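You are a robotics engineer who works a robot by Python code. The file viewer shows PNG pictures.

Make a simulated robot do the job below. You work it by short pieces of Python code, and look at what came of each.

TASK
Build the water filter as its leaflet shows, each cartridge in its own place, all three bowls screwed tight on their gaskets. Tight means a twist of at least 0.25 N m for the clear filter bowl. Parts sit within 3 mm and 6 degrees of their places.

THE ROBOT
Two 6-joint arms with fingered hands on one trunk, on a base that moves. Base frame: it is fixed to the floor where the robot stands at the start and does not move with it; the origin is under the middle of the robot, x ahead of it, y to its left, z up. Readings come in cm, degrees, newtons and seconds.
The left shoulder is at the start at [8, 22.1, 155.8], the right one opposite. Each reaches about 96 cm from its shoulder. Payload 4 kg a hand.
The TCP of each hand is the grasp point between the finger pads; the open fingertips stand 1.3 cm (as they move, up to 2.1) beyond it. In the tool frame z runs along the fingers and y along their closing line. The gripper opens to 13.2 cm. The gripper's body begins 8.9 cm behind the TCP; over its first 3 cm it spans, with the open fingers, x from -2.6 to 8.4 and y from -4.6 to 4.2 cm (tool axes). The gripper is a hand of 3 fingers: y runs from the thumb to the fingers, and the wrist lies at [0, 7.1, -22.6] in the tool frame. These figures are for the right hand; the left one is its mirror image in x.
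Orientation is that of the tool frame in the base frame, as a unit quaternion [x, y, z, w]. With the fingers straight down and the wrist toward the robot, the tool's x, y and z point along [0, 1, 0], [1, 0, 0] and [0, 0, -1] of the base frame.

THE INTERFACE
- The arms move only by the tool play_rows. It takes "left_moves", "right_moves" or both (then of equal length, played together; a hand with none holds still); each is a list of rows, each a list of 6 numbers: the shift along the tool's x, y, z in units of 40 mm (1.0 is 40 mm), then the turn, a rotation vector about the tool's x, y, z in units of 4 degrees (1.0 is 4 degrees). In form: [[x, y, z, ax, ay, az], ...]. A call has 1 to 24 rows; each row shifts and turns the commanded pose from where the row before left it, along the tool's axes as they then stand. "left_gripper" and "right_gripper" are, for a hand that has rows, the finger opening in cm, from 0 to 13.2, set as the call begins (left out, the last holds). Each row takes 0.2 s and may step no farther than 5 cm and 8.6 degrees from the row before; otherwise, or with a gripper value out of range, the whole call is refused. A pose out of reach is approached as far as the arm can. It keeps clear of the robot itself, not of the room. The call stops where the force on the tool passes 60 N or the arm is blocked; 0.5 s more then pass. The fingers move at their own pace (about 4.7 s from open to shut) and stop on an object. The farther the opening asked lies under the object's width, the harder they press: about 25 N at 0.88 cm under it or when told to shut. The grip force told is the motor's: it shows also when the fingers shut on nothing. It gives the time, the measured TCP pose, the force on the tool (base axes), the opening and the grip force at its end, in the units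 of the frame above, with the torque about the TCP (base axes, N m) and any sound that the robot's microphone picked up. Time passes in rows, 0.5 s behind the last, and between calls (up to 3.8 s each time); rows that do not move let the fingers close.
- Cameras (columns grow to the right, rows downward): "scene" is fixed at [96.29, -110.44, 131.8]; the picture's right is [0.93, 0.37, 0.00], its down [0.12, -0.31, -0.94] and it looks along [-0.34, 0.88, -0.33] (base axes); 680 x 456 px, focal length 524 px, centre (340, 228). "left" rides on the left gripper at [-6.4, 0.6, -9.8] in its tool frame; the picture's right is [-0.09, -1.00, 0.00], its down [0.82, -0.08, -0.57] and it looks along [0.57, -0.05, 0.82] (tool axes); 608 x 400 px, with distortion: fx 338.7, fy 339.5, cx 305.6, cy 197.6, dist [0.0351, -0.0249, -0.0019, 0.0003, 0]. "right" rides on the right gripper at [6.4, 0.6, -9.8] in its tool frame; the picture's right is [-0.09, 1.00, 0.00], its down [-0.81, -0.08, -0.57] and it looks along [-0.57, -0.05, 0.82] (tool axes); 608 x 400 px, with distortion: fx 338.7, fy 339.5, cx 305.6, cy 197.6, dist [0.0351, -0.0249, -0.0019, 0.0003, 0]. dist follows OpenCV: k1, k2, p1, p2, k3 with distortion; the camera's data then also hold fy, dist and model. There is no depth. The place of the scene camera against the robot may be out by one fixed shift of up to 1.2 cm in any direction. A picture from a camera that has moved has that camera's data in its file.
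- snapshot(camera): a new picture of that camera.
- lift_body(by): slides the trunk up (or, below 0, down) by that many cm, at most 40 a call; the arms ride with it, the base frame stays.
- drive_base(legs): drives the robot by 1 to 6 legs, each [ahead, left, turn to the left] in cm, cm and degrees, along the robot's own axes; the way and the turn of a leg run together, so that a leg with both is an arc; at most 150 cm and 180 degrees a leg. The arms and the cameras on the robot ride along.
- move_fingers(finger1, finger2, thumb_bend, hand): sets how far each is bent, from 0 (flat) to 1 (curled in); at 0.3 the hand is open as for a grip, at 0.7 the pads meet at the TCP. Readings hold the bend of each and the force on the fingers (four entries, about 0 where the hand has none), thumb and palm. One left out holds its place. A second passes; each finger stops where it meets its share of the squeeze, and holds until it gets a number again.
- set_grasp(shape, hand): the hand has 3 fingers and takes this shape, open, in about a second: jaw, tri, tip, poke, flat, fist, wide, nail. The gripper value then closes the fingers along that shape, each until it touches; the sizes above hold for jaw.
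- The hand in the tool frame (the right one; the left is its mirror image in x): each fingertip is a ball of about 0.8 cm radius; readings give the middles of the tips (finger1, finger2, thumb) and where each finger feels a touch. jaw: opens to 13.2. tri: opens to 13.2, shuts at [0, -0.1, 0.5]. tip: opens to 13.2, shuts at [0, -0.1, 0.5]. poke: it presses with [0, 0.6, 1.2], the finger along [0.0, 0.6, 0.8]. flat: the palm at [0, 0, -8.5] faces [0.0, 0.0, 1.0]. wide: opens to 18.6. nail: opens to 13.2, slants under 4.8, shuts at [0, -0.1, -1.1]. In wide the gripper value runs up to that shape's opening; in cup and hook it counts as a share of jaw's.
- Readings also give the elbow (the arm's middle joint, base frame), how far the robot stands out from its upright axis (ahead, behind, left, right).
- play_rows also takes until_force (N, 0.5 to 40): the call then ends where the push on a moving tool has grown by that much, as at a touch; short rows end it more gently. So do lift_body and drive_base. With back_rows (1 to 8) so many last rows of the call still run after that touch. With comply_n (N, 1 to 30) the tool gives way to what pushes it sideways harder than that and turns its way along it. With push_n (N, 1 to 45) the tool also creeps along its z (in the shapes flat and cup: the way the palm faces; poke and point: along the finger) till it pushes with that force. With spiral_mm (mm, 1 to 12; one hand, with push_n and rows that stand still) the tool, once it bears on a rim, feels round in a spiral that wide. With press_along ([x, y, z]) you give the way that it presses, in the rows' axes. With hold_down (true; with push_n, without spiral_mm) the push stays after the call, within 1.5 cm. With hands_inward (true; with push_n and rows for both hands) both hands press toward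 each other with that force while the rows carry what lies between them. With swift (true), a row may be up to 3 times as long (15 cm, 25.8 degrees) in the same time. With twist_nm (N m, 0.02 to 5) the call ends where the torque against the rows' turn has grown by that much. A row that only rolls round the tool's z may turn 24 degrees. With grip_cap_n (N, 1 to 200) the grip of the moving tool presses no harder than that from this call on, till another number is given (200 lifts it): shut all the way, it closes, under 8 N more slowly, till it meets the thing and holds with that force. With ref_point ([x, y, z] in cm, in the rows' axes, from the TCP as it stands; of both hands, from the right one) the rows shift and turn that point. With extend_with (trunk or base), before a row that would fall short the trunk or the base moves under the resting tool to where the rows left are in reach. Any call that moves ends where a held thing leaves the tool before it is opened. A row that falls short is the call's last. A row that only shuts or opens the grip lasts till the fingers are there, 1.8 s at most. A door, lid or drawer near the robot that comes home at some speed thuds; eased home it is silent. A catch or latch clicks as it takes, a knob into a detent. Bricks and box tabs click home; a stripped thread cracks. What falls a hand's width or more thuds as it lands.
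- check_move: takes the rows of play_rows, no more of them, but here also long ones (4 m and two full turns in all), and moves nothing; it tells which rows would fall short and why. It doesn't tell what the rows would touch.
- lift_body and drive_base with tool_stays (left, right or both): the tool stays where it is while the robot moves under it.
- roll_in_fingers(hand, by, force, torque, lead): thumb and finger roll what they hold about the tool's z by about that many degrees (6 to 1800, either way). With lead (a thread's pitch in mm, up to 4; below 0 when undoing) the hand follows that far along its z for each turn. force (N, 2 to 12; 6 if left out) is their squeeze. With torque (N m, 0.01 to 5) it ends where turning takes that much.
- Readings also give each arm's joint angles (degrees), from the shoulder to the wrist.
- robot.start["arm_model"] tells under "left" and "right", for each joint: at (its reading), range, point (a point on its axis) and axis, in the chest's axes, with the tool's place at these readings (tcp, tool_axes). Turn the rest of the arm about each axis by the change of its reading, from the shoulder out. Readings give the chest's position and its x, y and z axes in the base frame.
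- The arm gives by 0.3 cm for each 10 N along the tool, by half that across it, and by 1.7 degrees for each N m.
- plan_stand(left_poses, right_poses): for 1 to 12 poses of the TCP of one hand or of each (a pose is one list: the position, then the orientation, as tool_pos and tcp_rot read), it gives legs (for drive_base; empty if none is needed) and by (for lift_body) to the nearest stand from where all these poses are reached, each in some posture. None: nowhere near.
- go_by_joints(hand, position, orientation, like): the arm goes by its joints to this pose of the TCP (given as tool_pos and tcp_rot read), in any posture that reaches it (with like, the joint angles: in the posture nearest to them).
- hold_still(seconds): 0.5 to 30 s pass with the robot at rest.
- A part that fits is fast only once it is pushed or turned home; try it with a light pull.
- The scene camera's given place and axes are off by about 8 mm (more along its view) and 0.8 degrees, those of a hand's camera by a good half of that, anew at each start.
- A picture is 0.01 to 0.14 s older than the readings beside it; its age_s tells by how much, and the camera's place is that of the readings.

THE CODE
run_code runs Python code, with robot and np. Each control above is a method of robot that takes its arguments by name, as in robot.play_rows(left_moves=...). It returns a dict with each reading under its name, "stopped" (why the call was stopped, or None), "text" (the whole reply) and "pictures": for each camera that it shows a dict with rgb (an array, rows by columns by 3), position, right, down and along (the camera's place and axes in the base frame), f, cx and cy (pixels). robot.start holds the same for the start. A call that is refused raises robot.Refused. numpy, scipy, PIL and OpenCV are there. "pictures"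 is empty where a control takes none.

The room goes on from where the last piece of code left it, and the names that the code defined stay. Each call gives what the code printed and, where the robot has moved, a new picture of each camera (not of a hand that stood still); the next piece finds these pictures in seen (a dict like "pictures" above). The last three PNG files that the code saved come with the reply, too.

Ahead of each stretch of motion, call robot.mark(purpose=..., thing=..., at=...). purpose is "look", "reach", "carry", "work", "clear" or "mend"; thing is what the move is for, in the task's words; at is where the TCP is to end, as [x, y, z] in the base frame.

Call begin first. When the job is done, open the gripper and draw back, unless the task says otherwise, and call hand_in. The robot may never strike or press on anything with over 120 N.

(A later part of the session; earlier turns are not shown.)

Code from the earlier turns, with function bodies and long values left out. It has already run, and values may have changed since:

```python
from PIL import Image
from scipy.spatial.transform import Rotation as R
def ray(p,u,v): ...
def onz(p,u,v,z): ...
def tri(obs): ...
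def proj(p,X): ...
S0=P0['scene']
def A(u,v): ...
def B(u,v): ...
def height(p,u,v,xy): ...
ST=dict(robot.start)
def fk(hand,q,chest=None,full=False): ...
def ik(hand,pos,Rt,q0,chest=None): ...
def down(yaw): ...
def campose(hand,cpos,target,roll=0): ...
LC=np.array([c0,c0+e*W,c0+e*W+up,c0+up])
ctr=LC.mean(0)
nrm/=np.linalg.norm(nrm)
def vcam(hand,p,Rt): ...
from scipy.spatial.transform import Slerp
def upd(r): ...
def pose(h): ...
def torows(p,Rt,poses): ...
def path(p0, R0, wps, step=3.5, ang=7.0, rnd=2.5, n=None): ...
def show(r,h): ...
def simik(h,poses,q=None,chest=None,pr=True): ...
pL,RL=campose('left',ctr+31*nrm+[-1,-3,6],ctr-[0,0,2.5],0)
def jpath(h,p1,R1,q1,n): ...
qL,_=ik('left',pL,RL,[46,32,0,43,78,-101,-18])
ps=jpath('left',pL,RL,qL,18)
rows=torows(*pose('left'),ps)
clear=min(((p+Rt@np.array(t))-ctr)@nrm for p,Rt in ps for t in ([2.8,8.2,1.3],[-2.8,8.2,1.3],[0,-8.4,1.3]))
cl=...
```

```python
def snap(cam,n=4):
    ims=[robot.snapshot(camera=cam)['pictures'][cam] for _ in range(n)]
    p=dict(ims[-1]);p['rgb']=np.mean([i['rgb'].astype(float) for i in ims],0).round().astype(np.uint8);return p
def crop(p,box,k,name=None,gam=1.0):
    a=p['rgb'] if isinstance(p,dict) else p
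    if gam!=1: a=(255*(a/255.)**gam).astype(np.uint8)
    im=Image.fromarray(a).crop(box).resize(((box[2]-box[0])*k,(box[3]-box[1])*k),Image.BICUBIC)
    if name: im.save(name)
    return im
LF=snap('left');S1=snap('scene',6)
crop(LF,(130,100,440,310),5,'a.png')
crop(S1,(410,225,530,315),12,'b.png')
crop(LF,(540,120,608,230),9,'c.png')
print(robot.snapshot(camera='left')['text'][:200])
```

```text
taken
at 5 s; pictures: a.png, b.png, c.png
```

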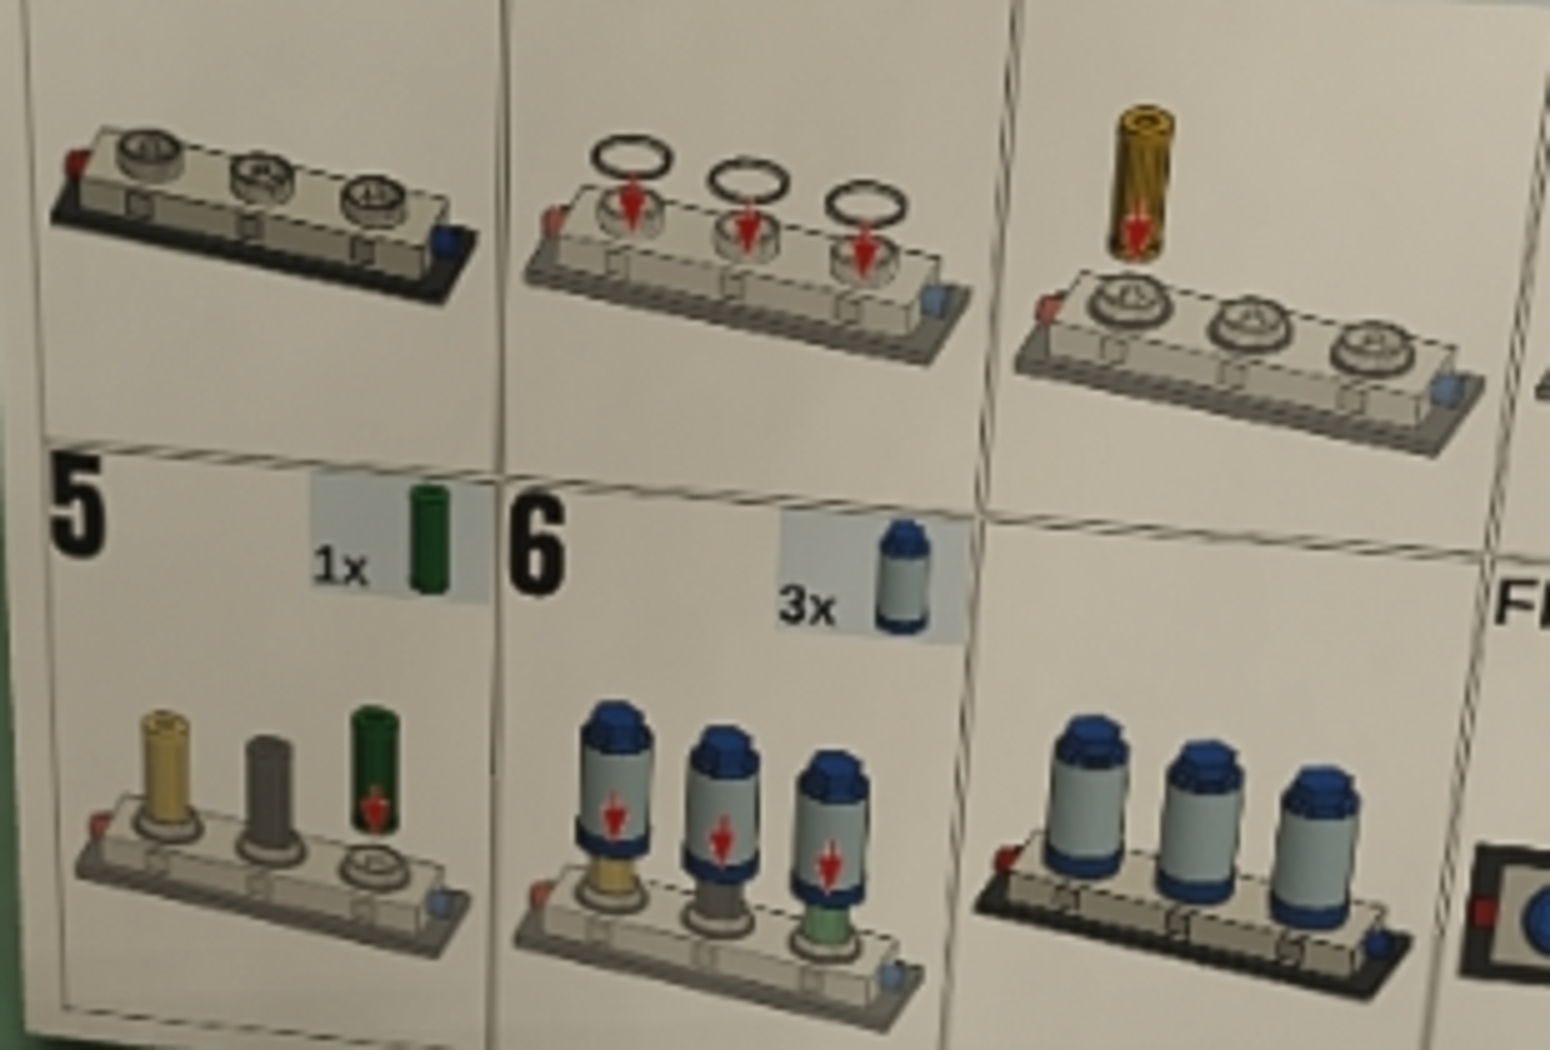

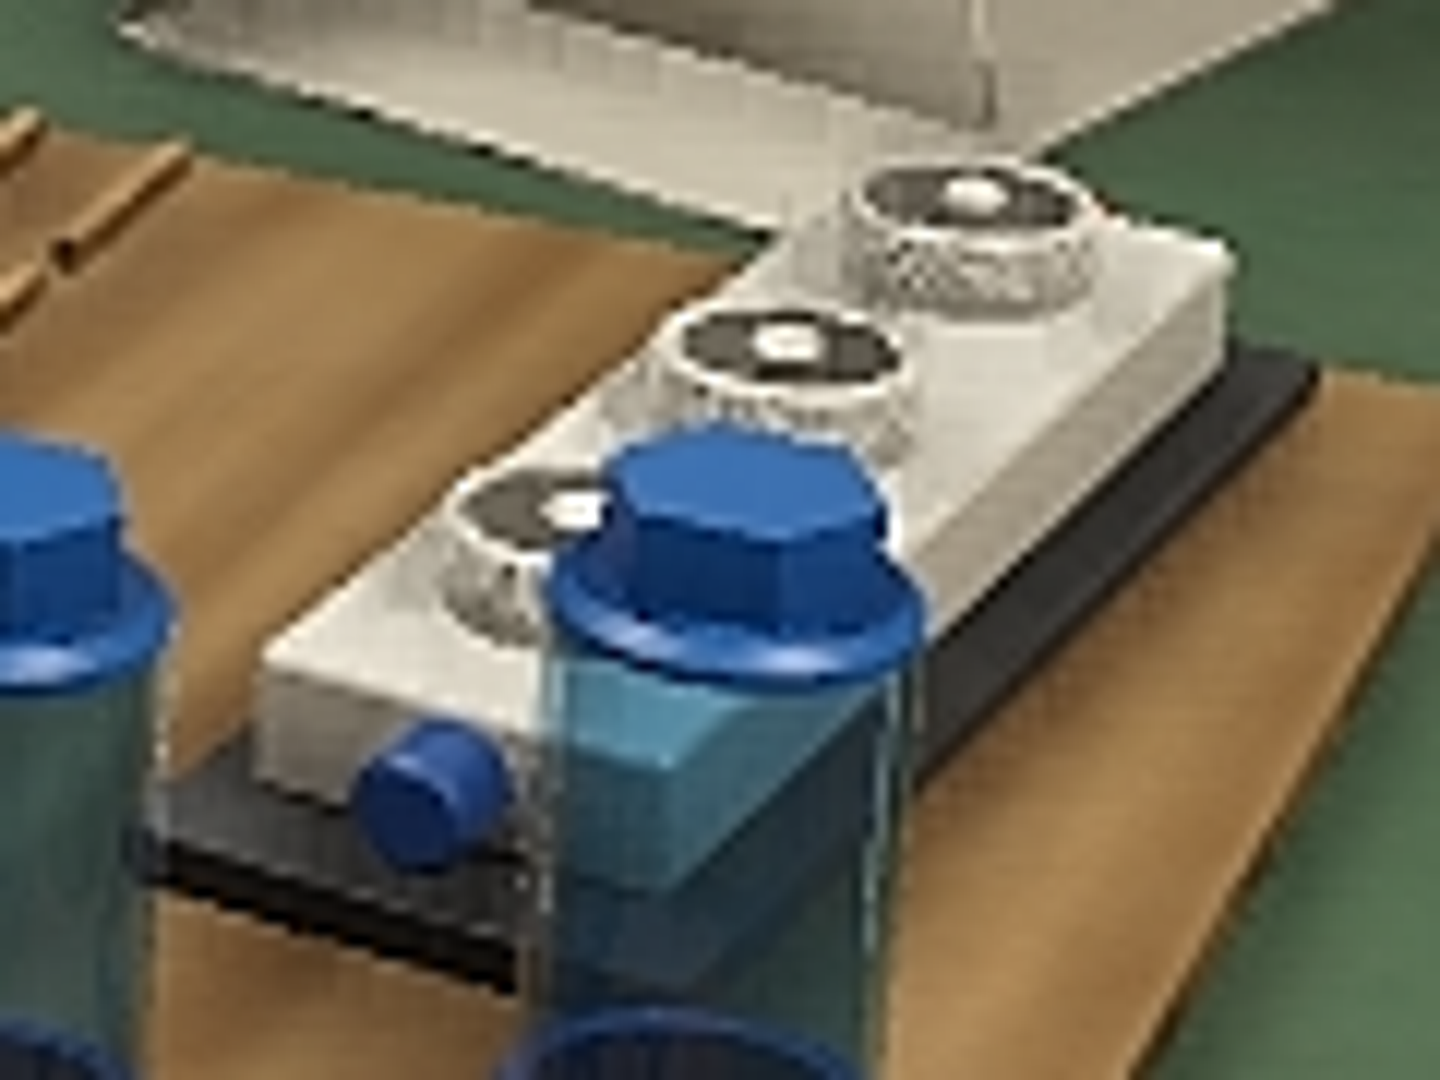

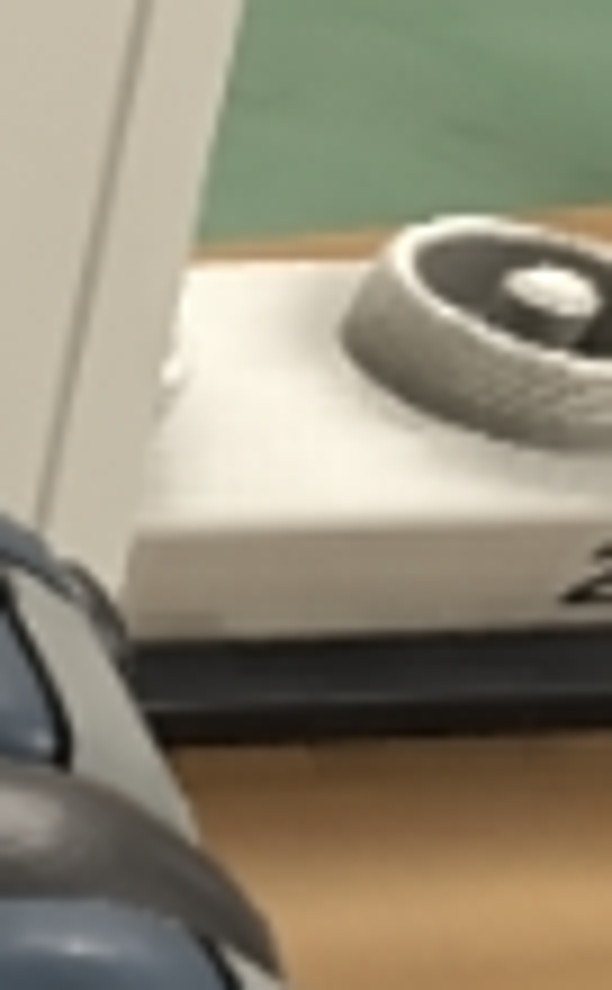

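```python
print(tri([(S1,410+785/12-.5,225+342/12-.5),(LF,540+550/9-.5,120+290/9-.5)]))
sites=dict(g1=(69.3,-31.3,85.5),g2=(83.3,-31.4,85.5),g3=(64.9,-8.5,85.5),yel=(64.5,-30.9,93),yelup=(64.5,-30.9,107),A=(65,-18,95),Aup=(65,-18,111),N1=(87.6,4.3,89.5),N1b=(87.6,4.3,99.5),N1up=(87.6,4.3,111),N3=(83,-13.4,89.5),N3b=(83,-13.4,99.5))
def yawrange(h,p,ch):
    q0,e=ik(h,np.array(p,float),down(180),[0,30,0,60,0,-50,0],ch)
    if e>.05: return None,round(e,1)
    out=[]
    for sg in(-1,1):
        q=q0;y=180
        while abs(y-180)<180:
            q,e=ik(h,np.array(p,float),down(y+sg*10),q,ch)
            if e>.05: break
            y+=sg*10
        out.append(y)
    return out,q0.round()
for c in ([15,0,155.8],[18,5,155.8]):
    ch=(np.array(c,float),np.eye(3));print(c)
    for n,p in sites.items():
        print(' ',n,'R',*yawrange('right',p,ch),'L',*yawrange('left',p,ch))
```

```text
(array([84.91, -3.03, 89.34]), [0.24594753858669488, 0.24594753858667728])
[15, 0, 155.8]
  g1 R None 4.2 L None 8.0
  g2 R None 2.3 L None 14.6
  g3 R [0, 190] [ -21.    2.    0.   77.  -20.  -42. -149.] L [160, 240] [-41.  17.   0.  56. 145.  47.  59.]
  yel R None 4.9 L None 2.4
  yelup R None 6.0 L None 16.3
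  A R [70, 180] [  -7.   -4.    0.   99.   -5.  -56. -172.] L None 14.4
  Aup R None 0.8 L None 16.7
  N1 R None 4.2 L None 4.6
  N1b R [180, 180] [ -24.   54.    0.   18.  -26.  -37. -139.] L None 5.5
  N1up R [130, 190] [ -24.   45.    0.   54.  -17.  -63. -153.] L None 7.3
  N3 R [140, 180] [  -9.   30.    0.   43.  -10.  -34. -164.] L None 4.5
  N3b R [80, 180] [  -9.   25.    0.   68.   -7.  -54. -169.] L None 8.8
[18, 5, 155.8]
  g1 R None 6.0 L None 9.6
  g2 R None 3.6 L None 15.7
  g3 R [0, 180] [ -15.   -5.    0.   84.  -14.  -41. -158.] L [160, 230] [-48.  20.   0.  52. 142.  50.  67.]
  yel R None 7.0 L None 4.1
  yelup R None 8.2 L None 16.8
  A R None 2.0 L [150, 220] [-55.  30.   0.  53. 144.  63.  66.]
  Aup R None 2.9 L None 18.5
  N1 R None 1.1 L None 5.3
  N1b R [130, 190] [ -21.   36.    0.   51.  -17.  -50. -152.] L None 7.8
  N1up R [90, 190] [ -21.   36.    0.   70.  -14.  -69. -158.] L None 9.0
  N3 R None 0.3 L None 4.8
  N3b R None 0.7 L None 9.9
at 5 s; pictures: none, as the robot has not moved
```

```python
def scan(h,p,ch,ys=range(-180,181,15)):
    s='';sg=1 if h=='left' else -1
    for y in ys:
        best=9
        for q6 in (np.clip(sg*y,-160,160),):
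            q,e=ik(h,np.array(p,float),down(y),[0,25,0,55,0,-85,q6],ch);best=min(best,e)
        s+='#' if best<.05 else ('+' if best<.7 else '.')
    return s
print(' '*9,'-180        0        180')
for c in ([10,0,158],[15,0,155.8],[18,5,158],[15,0,148]):
    ch=(np.array(c,float),np.eye(3));print(c)
    for n,p in sites.items():
        print('%7s'%n,'R',scan('right',p,ch),'L',scan('left',p,ch))
```

```text
-180        0        180
[10, 0, 158]
     g1 R #####+............######. L .........................
     g2 R ......................... L .........................
     g3 R ..#######+.......+####### L ##................+###..+
    yel R #######################+. L .........................
  yelup R #######..........######.. L +................+###....
      A R .#########+....#########+ L ##+..............#####...
    Aup R .######...........+#####. L #######++..+#########....
     N1 R ......................... L .........................
    N1b R ......................... L .........................
   N1up R ..#+....................+ L ###.................###..
     N3 R ......................... L .........................
    N3b R .####+..............+#### L .........................
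[15, 0, 155.8]
     g1 R ##########+++##########+. L .........................
     g2 R ++....................++. L .........................
     g3 R ..####################### L #####+.........#######...
    yel R ########+......########+. L ....................+....
  yelup R ######...........######.. L ###............######....
      A R .########........######## L #####+........#######....
    Aup R .######............#####. L #####.........#######....
     N1 R ......................... L .........................
    N1b R ..##+..................+# L ###+...............+###..
   N1up R ..#####+............+#### L ######+.........+######..
     N3 R .####................#### L .........................
    N3b R .#######+........+####### L +...................+#...
[18, 5, 158]
     g1 R #########+++++#########.. L .........................
     g2 R +.....................++. L .........................
     g3 R .+####################### L ###+............#####+...
    yel R ########+.....#########.. L .........................
  yelup R ######...........######.. L #...............+###+....
      A R .########.......########. L ###+...........+#####....
    Aup R .#####............+#####. L #####...+++..########....
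     N1 R ......................... L .........................
    N1b R ..####+..............+### L ###+...............####..
   N1up R ..#######.........+###### L ######+.........#######..
     N3 R .####+.............+####+ L .........................
    N3b R .#########+....+########+ L .....................+...
[15, 0, 148]
     g1 R #########.....#########+. L .........................
     g2 R #####+............+#####. L .........................
     g3 R ..########+......######## L ######################...
    yel R #######.........+######.. L #+..............+####....
  yelup R #####.............+####.. L ####+........+#######....
      A R .#######..........######+ L #########+###########....
    Aup R .####+..............####. L ####...........+#####....
     N1 R ..+...................... L ##+.................+##..
    N1b R ..####+..............+### L #####+...........+#####..
   N1up R ..######+..........+##### L #######+.......+#######..
     N3 R .#######..........####### L .....................+...
    N3b R .##########++++########## L ###...............####...
at 5 s; pictures: none, as the robot has not moved
```

```python
from PIL import ImageDraw
def overlay(p,box,k,pts=(),lines=(),name=None,gam=1.0):
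    im=crop(p,box,k,gam=gam);d=ImageDraw.Draw(im)
    f=lambda X:[((u+.5-box[0])*k,(v+.5-box[1])*k) for u,v in proj(p,X)]
    for X in lines: d.line(f(X),fill=(255,0,0),width=1)
    if len(pts):
        for i,(u,v) in enumerate(f(pts)): d.ellipse((u-3,v-3,u+3,v+3),outline=(255,0,255));d.text((u+5,v),str(i),fill=(255,255,0))
    if name: im.save(name)
    return im
p,Rt=pose('right')
overlay(S1,(0,100,160,340),5,[p+Rt@np.array(t) for t in ([0,0,0],[6.4,.6,-9.8],[0,7.1,-22.6],[1.2,7.4,.5],[-1.2,7.4,.5],[0,-7.5,.4],[0,0,-8.9])],name='a.png',gam=.7)
p,Rt=pose('left')
overlay(S1,(350,70,470,140),10,[p+Rt@np.array(t) for t in ([0,0,0],[-6.4,.6,-9.8],[0,7.1,-22.6],[1.2,7.4,.5],[-1.2,7.4,.5],[0,-7.5,.4],[0,0,-8.9])],name='b.png',gam=.7)
p=np.array(robot.start['left_tool_pos']);Rt=down(0)
overlay(S0,(350,100,450,210),10,[p+Rt@np.array(t) for t in ([0,0,0],[-6.4,.6,-9.8],[0,7.1,-22.6],[1.2,7.4,.5],[-1.2,7.4,.5],[0,-7.5,.4],[0,0,-8.9])],name='c.png',gam=.7)
```

```text
at 5 s; pictures: a.png, b.png, c.png
```

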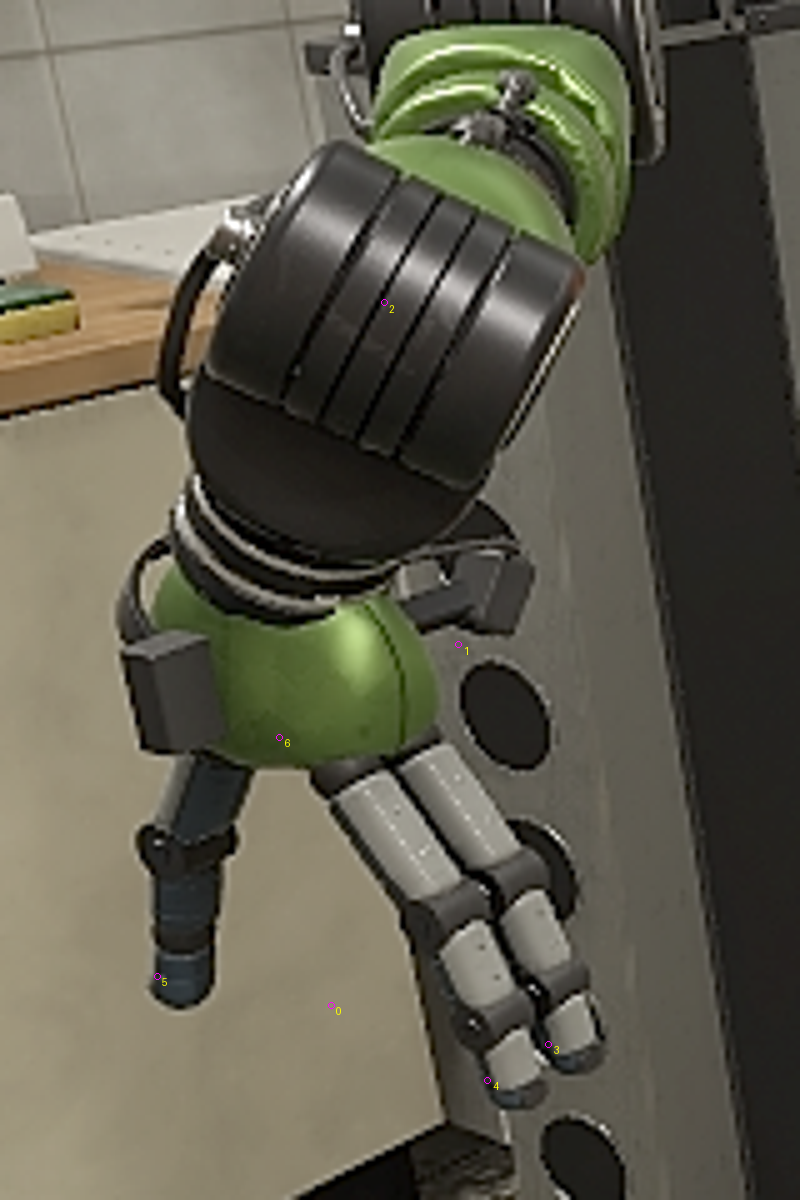

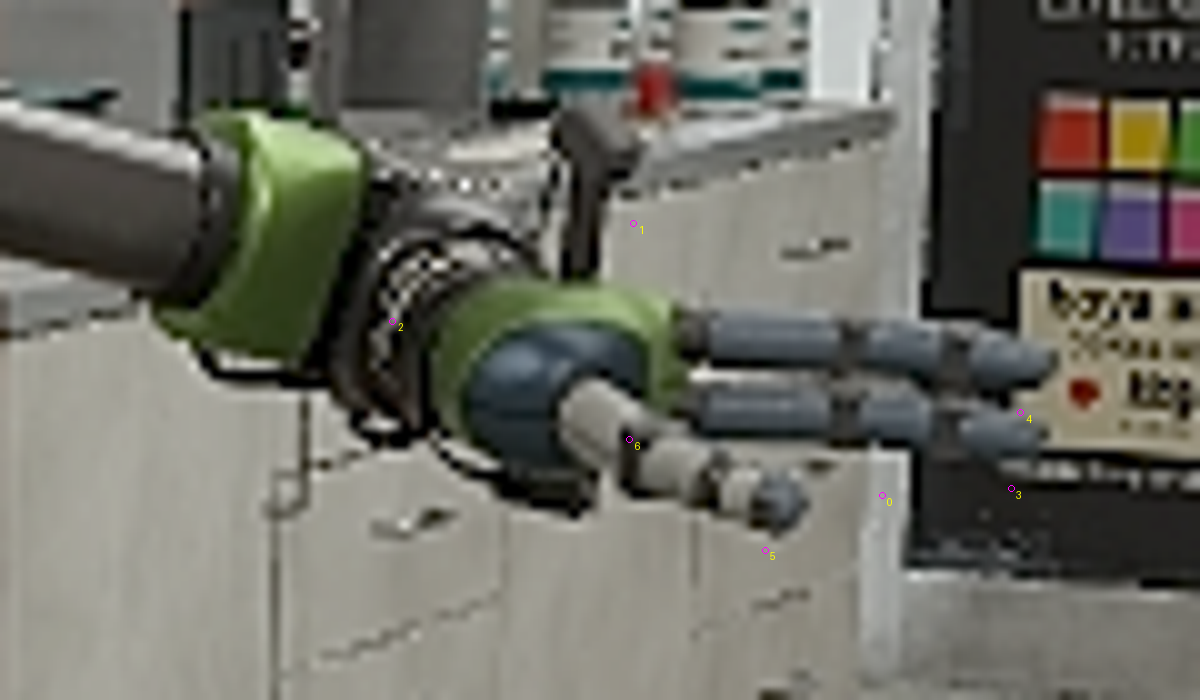

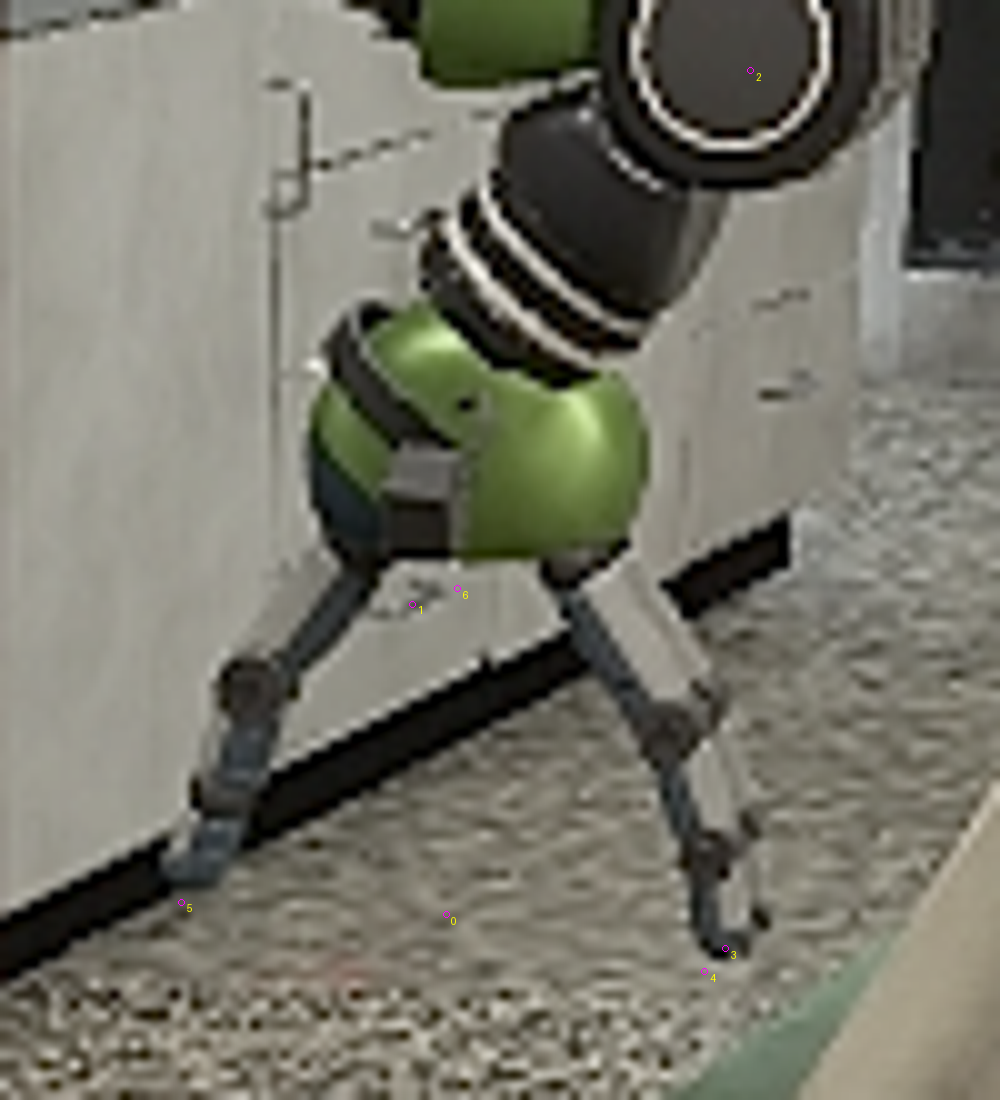

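```python
sites=dict(g1=(69.3,-31.3,85),g2=(83.3,-31.4,85),g3=(64.9,-8.5,85),yelup=(64.5,-30.9,107),Aup=(65,-18,111),N1=(87.4,6,88.5),N1b=(87.4,6,98),N1up=(87.4,6,110),N2b=(85,-3,98),N3b=(82.7,-12,98),N3up=(82.7,-12,110))
def rng(p,ch,h='right',y0=-110,st=5):
    q0,e=ik(h,np.array(p,float),down(y0),[0,25,0,55,0,-85,110],ch)
    if e>.05: return None
    out=[]
    for sg in(-1,1):
        q=q0;y=y0
        while abs(y-y0)<150:
            q,e=ik(h,np.array(p,float),down(y+sg*st),q,ch)
            if e>.05: break
            y+=sg*st
        out.append(y)
    return out
print(list(sites))
for c in ([18,5,156],[18,5,151],[18,10,156],[18,10,151],[18,10,147],[19,15,156],[19,15,151],[15,10,150]):
    ch=(np.array(c,float),np.eye(3));print(c,[rng(p,ch) for p in sites.values()])
```

```text
['g1', 'g2', 'g3', 'yelup', 'Aup', 'N1', 'N1b', 'N1up', 'N2b', 'N3b', 'N3up']
[18, 5, 156] [[-190, 40], None, [-160, 40], [-190, -110], [-170, -100], None, [-150, -100], [-150, -55], [-160, -70], [-165, -40], [-165, -70]]
[18, 5, 151] [[-190, -35], None, [-160, -30], None, [-170, -110], None, [-150, -80], [-150, -40], [-160, -45], [-165, -45], [-165, -80]]
[18, 10, 156] [[-195, -65], None, [-170, 40], None, [-180, -110], None, [-155, -90], [-155, -45], [-165, -65], [-170, -40], [-170, -75]]
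[18, 10, 151] [[-195, 40], None, [-170, -40], None, None, None, [-155, -70], [-155, -40], [-165, -35], [-170, -50], [-170, -85]]
[18, 10, 147] [[-195, -70], None, [-165, -55], None, None, [-155, -95], [-155, -55], [-155, -60], [-160, -45], [-170, -70], [-170, -95]]
[19, 15, 156] [[-205, -90], None, [-175, 40], None, None, None, [-160, -80], [-160, -35], [-170, -55], [-175, -30], [-175, -85]]
[19, 15, 151] [[-205, 40], None, [-175, -50], None, None, [-160, -100], [-160, -55], [-160, -60], [-165, -15], [-175, -60], [-175, -95]]
[15, 10, 150] [[-195, 40], None, [-170, -40], None, None, None, [-155, -90], [-155, -55], [-165, -65], [-170, -40], [-170, -80]]
at 5 s; pictures: none, as the robot has not moved
```

```python
ch=(np.array([-7.57,21.95,0.]),np.eye(3))
rs=(38,42,46,50,54,57,60,63,66)
print('d\\r',rs)
for d in (40,44,48,52,55,58,61,64):
    print(d,' '.join('%12s'%(rng((r_,0,-d),ch,y0=-135),) for r_ in rs))
Q=lambda y:[float(x) for x in R.from_matrix(down(y)).as_quat()]
print(robot.plan_stand(right_poses=[[69.3,-31.3,85]+Q(-105),[83.3,-31.4,85]+Q(-75),[64.9,-8.5,85]+Q(-120),[87.4,6,88.5]+Q(-100),[69.3,-31.3,99]+Q(-105)])['text'])
```

```text
d\r (38, 42, 46, 50, 54, 57, 60, 63, 66)
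40 [-170, -110] [-170, -110] [-170, -105] [-170, -100]  [-170, -95]  [-170, -90]  [-170, -80]  [-170, -75]  [-170, -60]
44 [-170, -105] [-170, -100]  [-170, -95]  [-170, -90]  [-170, -85]  [-170, -80]  [-170, -75]  [-170, -55]  [-170, -70]
48  [-170, -95]  [-170, -90]  [-170, -90]  [-170, -85]  [-170, -80]  [-170, -70]  [-170, -60]  [-170, -55]  [-170, -85]
52  [-170, -85]  [-170, -85]  [-170, -80]  [-170, -75]  [-170, -70]  [-170, -60]  [-170, -40]  [-170, -70]  [-170, -95]
55  [-170, -80]  [-170, -75]  [-170, -75]  [-170, -65]  [-170, -60]   [-170, 15]  [-170, -55]  [-170, -85] [-170, -110]
58  [-170, -75]  [-170, -70]  [-170, -65]  [-170, -60]  [-170, -40]  [-170, -40]  [-170, -70]  [-170, -95] [-175, -120]
61  [-170, -65]  [-170, -60]  [-170, -55]  [-170, -45]   [-170, 15]  [-170, -60]  [-175, -85] [-175, -110]         None
64  [-175, -55]  [-175, -50]  [-170, -40]   [-175, 15]  [-175, -50]  [-175, -80] [-175, -105] [-175, -130]         None
legs: [[22.5, -15.0, 0.0], [0.0, 0.0, 30.0]]
by: -10.0
at 5 s; pictures: scene
```

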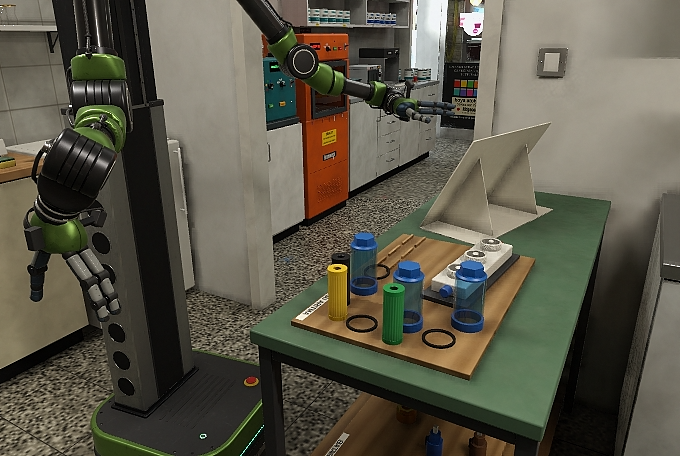

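```python
sq=lambda z,a=29:[[a,a,z],[a,-a,z],[-a,-a,z],[-a,a,z],[a,a,z]]
circ=lambda c,r_,n=48:np.array([[c[0]+r_*np.cos(t),c[1]+r_*np.sin(t),c[2]] for t in np.linspace(0,2*np.pi,n+1)])
overlay(S1,(60,300,400,456),5,[[0,0,28]],[sq(28),circ([0,0,28],29)],name='a.png',gam=.7)
for z in (20,25,30,35):
    print(z,[onz(S1,u,v,z)[:2].round() for u,v in [(92,425),(110,398),(195,350),(240,357),(258,366),(260,412),(225,440),(251,381),(150,415),(195,372),(113,404)]])
```

```text
20 [array([-24., -15.]), array([-29.,  -2.]), array([-20.,  32.]), array([-1., 34.]), array([ 8., 32.]), array([21., 10.]), array([18., -5.]), array([10., 23.]), array([-11.,  -4.]), array([-11.,  20.]), array([-26.,  -4.])]
25 [array([-19., -19.]), array([-23.,  -7.]), array([-15.,  26.]), array([ 3., 28.]), array([12., 25.]), array([25.,  4.]), array([ 21., -10.]), array([14., 17.]), array([-6., -9.]), array([-6., 14.]), array([-20.,  -9.])]
30 [array([-13., -23.]), array([-18., -12.]), array([-10.,  20.]), array([ 7., 22.]), array([16., 19.]), array([28., -1.]), array([ 25., -15.]), array([18., 11.]), array([ -1., -14.]), array([-2.,  9.]), array([-15., -14.])]
35 [array([ -8., -28.]), array([-12., -17.]), array([-4., 13.]), array([12., 15.]), array([20., 13.]), array([31., -6.]), array([ 28., -19.]), array([22.,  5.]), array([  4., -19.]), array([3., 3.]), array([ -9., -19.])]
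at 5 s; pictures: a.png
```

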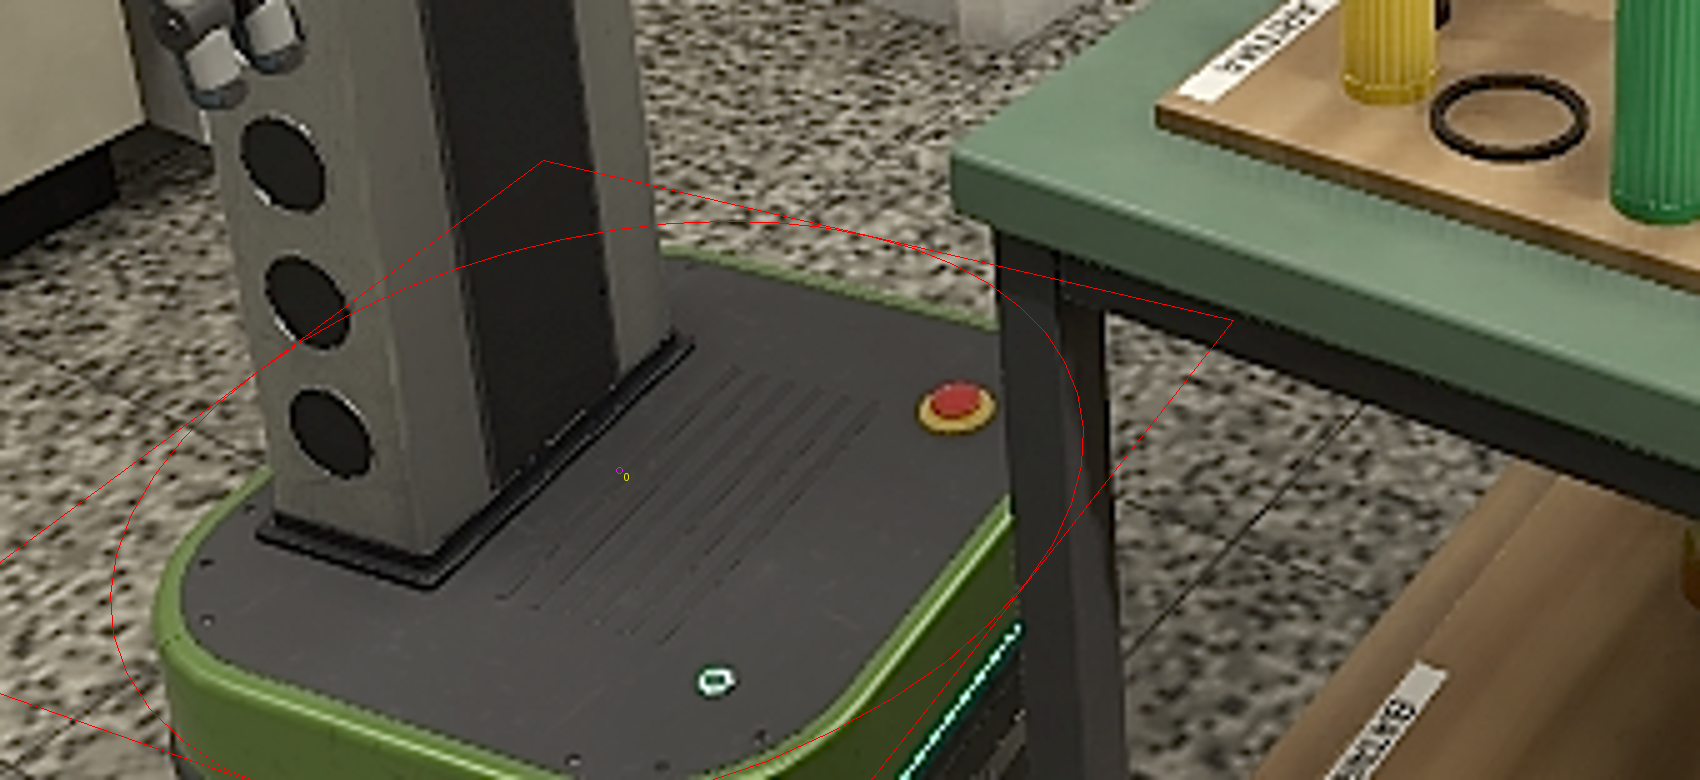

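```python
Rz=lambda a:R.from_euler('z',a,degrees=True).as_matrix()
bt=np.array([19.8,1.7,0]);bh=25
pLw,RLw=campose('left',np.array([54,19,108.]),np.array([54,19,108.])+[np.cos(np.radians(48)),-np.sin(np.radians(48)),-np.tan(np.radians(27))],0)
pRw,RRw=np.array([67,-11,107.]),down(-130)
tor=lambda p,Rt:(Rz(-bh)@(p-bt),Rz(-bh)@Rt)
pL,RL=tor(pLw,RLw);pR,RR=tor(pRw,RRw)
qL,eL=ik('left',pL,RL,ST['left_joint angles']);qR,eR=ik('right',pR,RR,[20,0,0,90,20,-80,140])
print(pL,qL,eL,pR,qR,eR)
psL=jpath('left',pL,RL,qL,24);psR=jpath('right',pR,RR,qR,24)
rl=torows(*pose('left'),psL);rr=torows(*pose('right'),psR)
mx=lambda rows:(np.linalg.norm(np.array(rows)[:,:3],axis=1).max()*4,np.linalg.norm(np.array(rows)[:,3:],axis=1).max()*4)
print(mx(rl),mx(rr))
for a,b in list(zip(psL,psR))[::3]: print(a[0],a[1][:,2],b[0],b[1][:,2])
print(robot.check_move(left_moves=rl,right_moves=rr)['text'])
```

```text
[ 41.26  -9.1  103.13] [-13.12   1.9    0.    63.08  88.41 -99.97 -34.07] 1.6377959778954712e-10 [ 37.41 -31.46 107.  ] [ 28.44 -15.51   0.   130.16  31.13 -88.4  133.12] 6.507358357179011e-14
(np.float64(3.2680349122384507), np.float64(2.658546092506636)) (np.float64(2.8837165113430676), np.float64(8.084772043057576))
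[ 65.65  47.14 110.13] [ 0.94 -0.31 -0.1 ] [ 30.86 -58.42  94.26] [ 0.03 -0.04 -1.  ]
[ 66.69  38.17 108.78] [ 0.9  -0.43 -0.07] [ 34.61 -59.1   95.08] [ 0.16 -0.28 -0.95]
[ 66.24  28.72 107.47] [ 0.84 -0.55 -0.04] [ 37.32 -58.82  97.05] [ 0.22 -0.48 -0.85]
[ 64.25  19.71 106.32] [ 0.76 -0.65 -0.  ] [ 38.56 -57.23  99.28] [ 0.2  -0.61 -0.76]
[ 60.86  11.4  105.32] [ 0.67 -0.74  0.03] [ 38.67 -54.12 101.12] [ 0.12 -0.65 -0.75]
[ 56.23   4.   104.48] [ 0.56 -0.82  0.06] [ 38.25 -49.36 102.43] [ 0.03 -0.59 -0.81]
[ 50.58  -2.3  103.81] [ 0.45 -0.89  0.1 ] [ 37.81 -42.93 103.66] [-0.02 -0.41 -0.91]
[ 44.12  -7.38 103.29] [ 0.34 -0.93  0.13] [ 37.53 -35.05 105.69] [-0.02 -0.14 -0.99]
every row is in reach
left fingertips at the last pose, as now bent (base frame): [[48.0, -7.3, 105.1], [48.3, -7.6, 102.8], [34.0, -11.9, 102.6]]
right fingertips at the last pose, as now bent (base frame): [[31.2, -35.7, 106.5], [30.1, -33.5, 106.5], [44.2, -28.3, 106.6]]
at 5 s; pictures: scene
```

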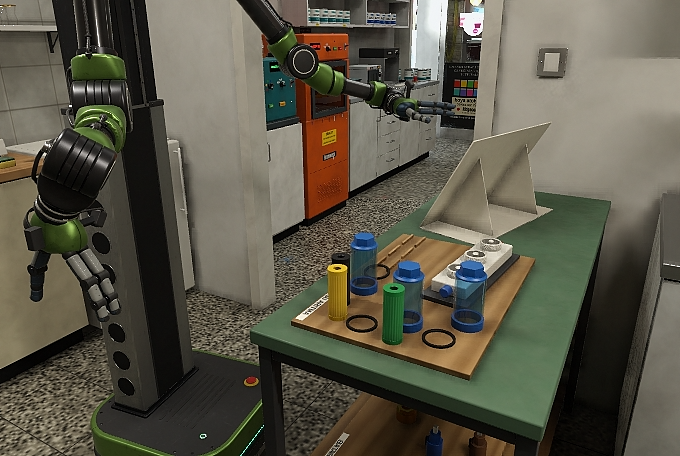

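```python
psL=path(*pose('left'),[(pL,RL)],n=24);rl=torows(*pose('left'),psL)
t=robot.check_move(left_moves=rl,right_moves=rr)['text'];print(t[:60])
assert t.startswith('every row')
fl=lambda v:[float(x) for x in v]
robot.mark(purpose='reach',thing='gasket',at=fl(pRw))
r=upd(robot.play_rows(left_moves=rl,right_moves=rr));show(r,'left');show(r,'right')
V={}
def grab(name,cams=('left','right','scene')):
    for c in cams:
        p=snap(c,3)
        if c!='scene': p['tool']=pose(c);p['tips']=np.array(ST[c+'_fingertips'])
        else: p['tools']={h:(pose(h),np.array(ST[h+'_fingertips'])) for h in('left','right')}
        p['cam']=c;V[name+c[0].upper()]=p
grab('pre')
print(r['robot x, y, heading'],r['stands out'],r['chest position'])
if r['stopped'] is None and np.linalg.norm(pose('right')[0]-pR)<1:
    th=np.radians(bh);M=np.array([[np.sin(th),-(1-np.cos(th))],[1-np.cos(th),np.sin(th)]])/th
    a,l=np.linalg.solve(M,bt[:2])
    r=upd(robot.drive_base(legs=[[float(a),float(l),bh]]));print(r['text'])
    grab('v0')
```

```text
every row is in reach
left fingertips at the last pose, as n
t 11.3 stopped: None | pos [41.2, -9.06, 103.24] rot [0.412, 0.506, -0.424, 0.628] F [0.8, -0.1, -0.3] T [-0.03, 0.02, 0.02] open 13.22 grip 0.0 q [-13.0, 1.4, 0.0, 63.7, 88.8, -100.5, -34.2]
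t 11.3 stopped: None | pos [37.38, -31.52, 106.94] rot [0.843, -0.537, 0.0, 0.0] F [-0.2, 1.4, 0.4] T [0.02, 0.01, 0.02] open 13.2 grip 0.0 q [28.4, -16.1, 0.0, 130.7, 31.2, -88.4, 133.0]
[0.49, -0.41, -0.2] [49.7, 29.0, 30.6, 40.6] [0.2, -0.15, 155.82]
t: 13.5
left_tool_pos: [60.85, 12.22, 103.32]
left_tcp_rot: [0.285, 0.587, -0.27, 0.708]
left_ft_force: [0.2, 0.6, -0.4]
left_torque: [0.03, 0.02, -0.04]
left_opening: 13.22
left_grip_force: 0.0
left_shape: jaw
left_bend: [0.3, 0.3, 0.3]
left_finger forces: [0.1, 0.0, 0.0, 0.0, 0.0, 0.1]
left_fingertips: [[-1.19, 7.34, 0.5], [1.26, 7.46, 0.54], [0.04, -7.53, 0.42]]
left_joint angles: [-13.0, 1.5, 0.0, 63.7, 88.8, -100.5, -34.2]
left_elbow: [21.53, 26.29, 118.55]
right_tool_pos: [67.4, -9.6, 106.79]
right_tcp_rot: [0.944, -0.33, -0.001, 0.0]
right_ft_force: [-0.3, 0.2, 0.7]
right_torque: [-0.01, 0.02, 0.03]
right_opening: 13.2
right_grip_force: 0.0
right_shape: jaw
right_bend: [0.3, 0.3, 0.3]
right_finger forces: [0.1, 0.0, 0.0, 0.0, 0.0, 0.1]
right_fingertips: [[1.13, 7.37, 0.5], [-1.22, 7.38, 0.48], [-0.01, -7.41, 0.45]]
right_joint angles: [28.3, -16.0, 0.0, 130.5, 31.1, -88.3, 133.0]
right_elbow: [29.93, -13.74, 118.49]
trunk travel left (down, up): [-81.1, 2.9]
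robot x, y, heading: [19.63, 2.04, 26.5]
stands out: [49.9, 29.0, 30.6, 40.6]
chest position: [20.26, 2.06, 155.85]
chest axes: [[0.8961, 0.4438, -0.003], [-0.4438, 0.8961, 0.0004], [0.0028, 0.0009, 1.0]]
at 14 s; pictures: scene, right, left
```

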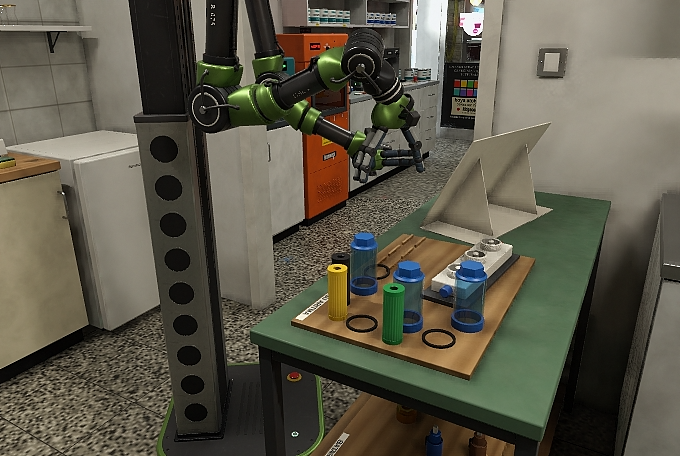

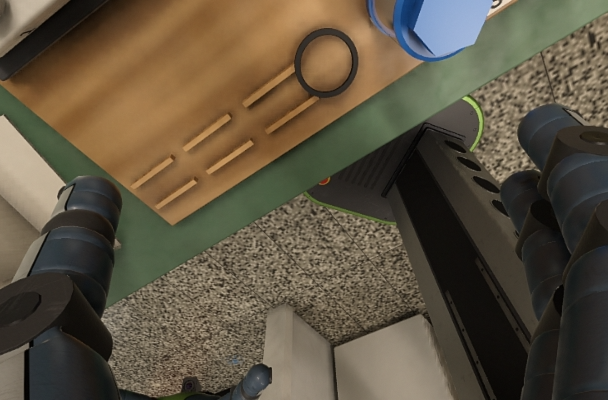

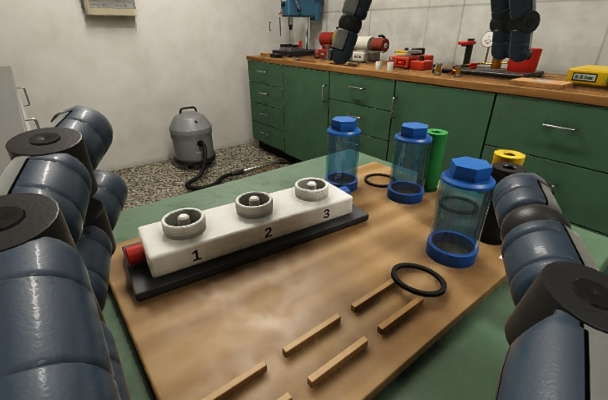

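```python
crop(V['v0L'],(310,100,540,340),6,'a.png',.8)
crop(V['v0R'],(230,0,500,150),6,'b.png',.8)
crop(V['v0L'],(110,160,380,310),6,'c.png',.9)
```

```text
at 14 s; pictures: a.png, b.png, c.png
```

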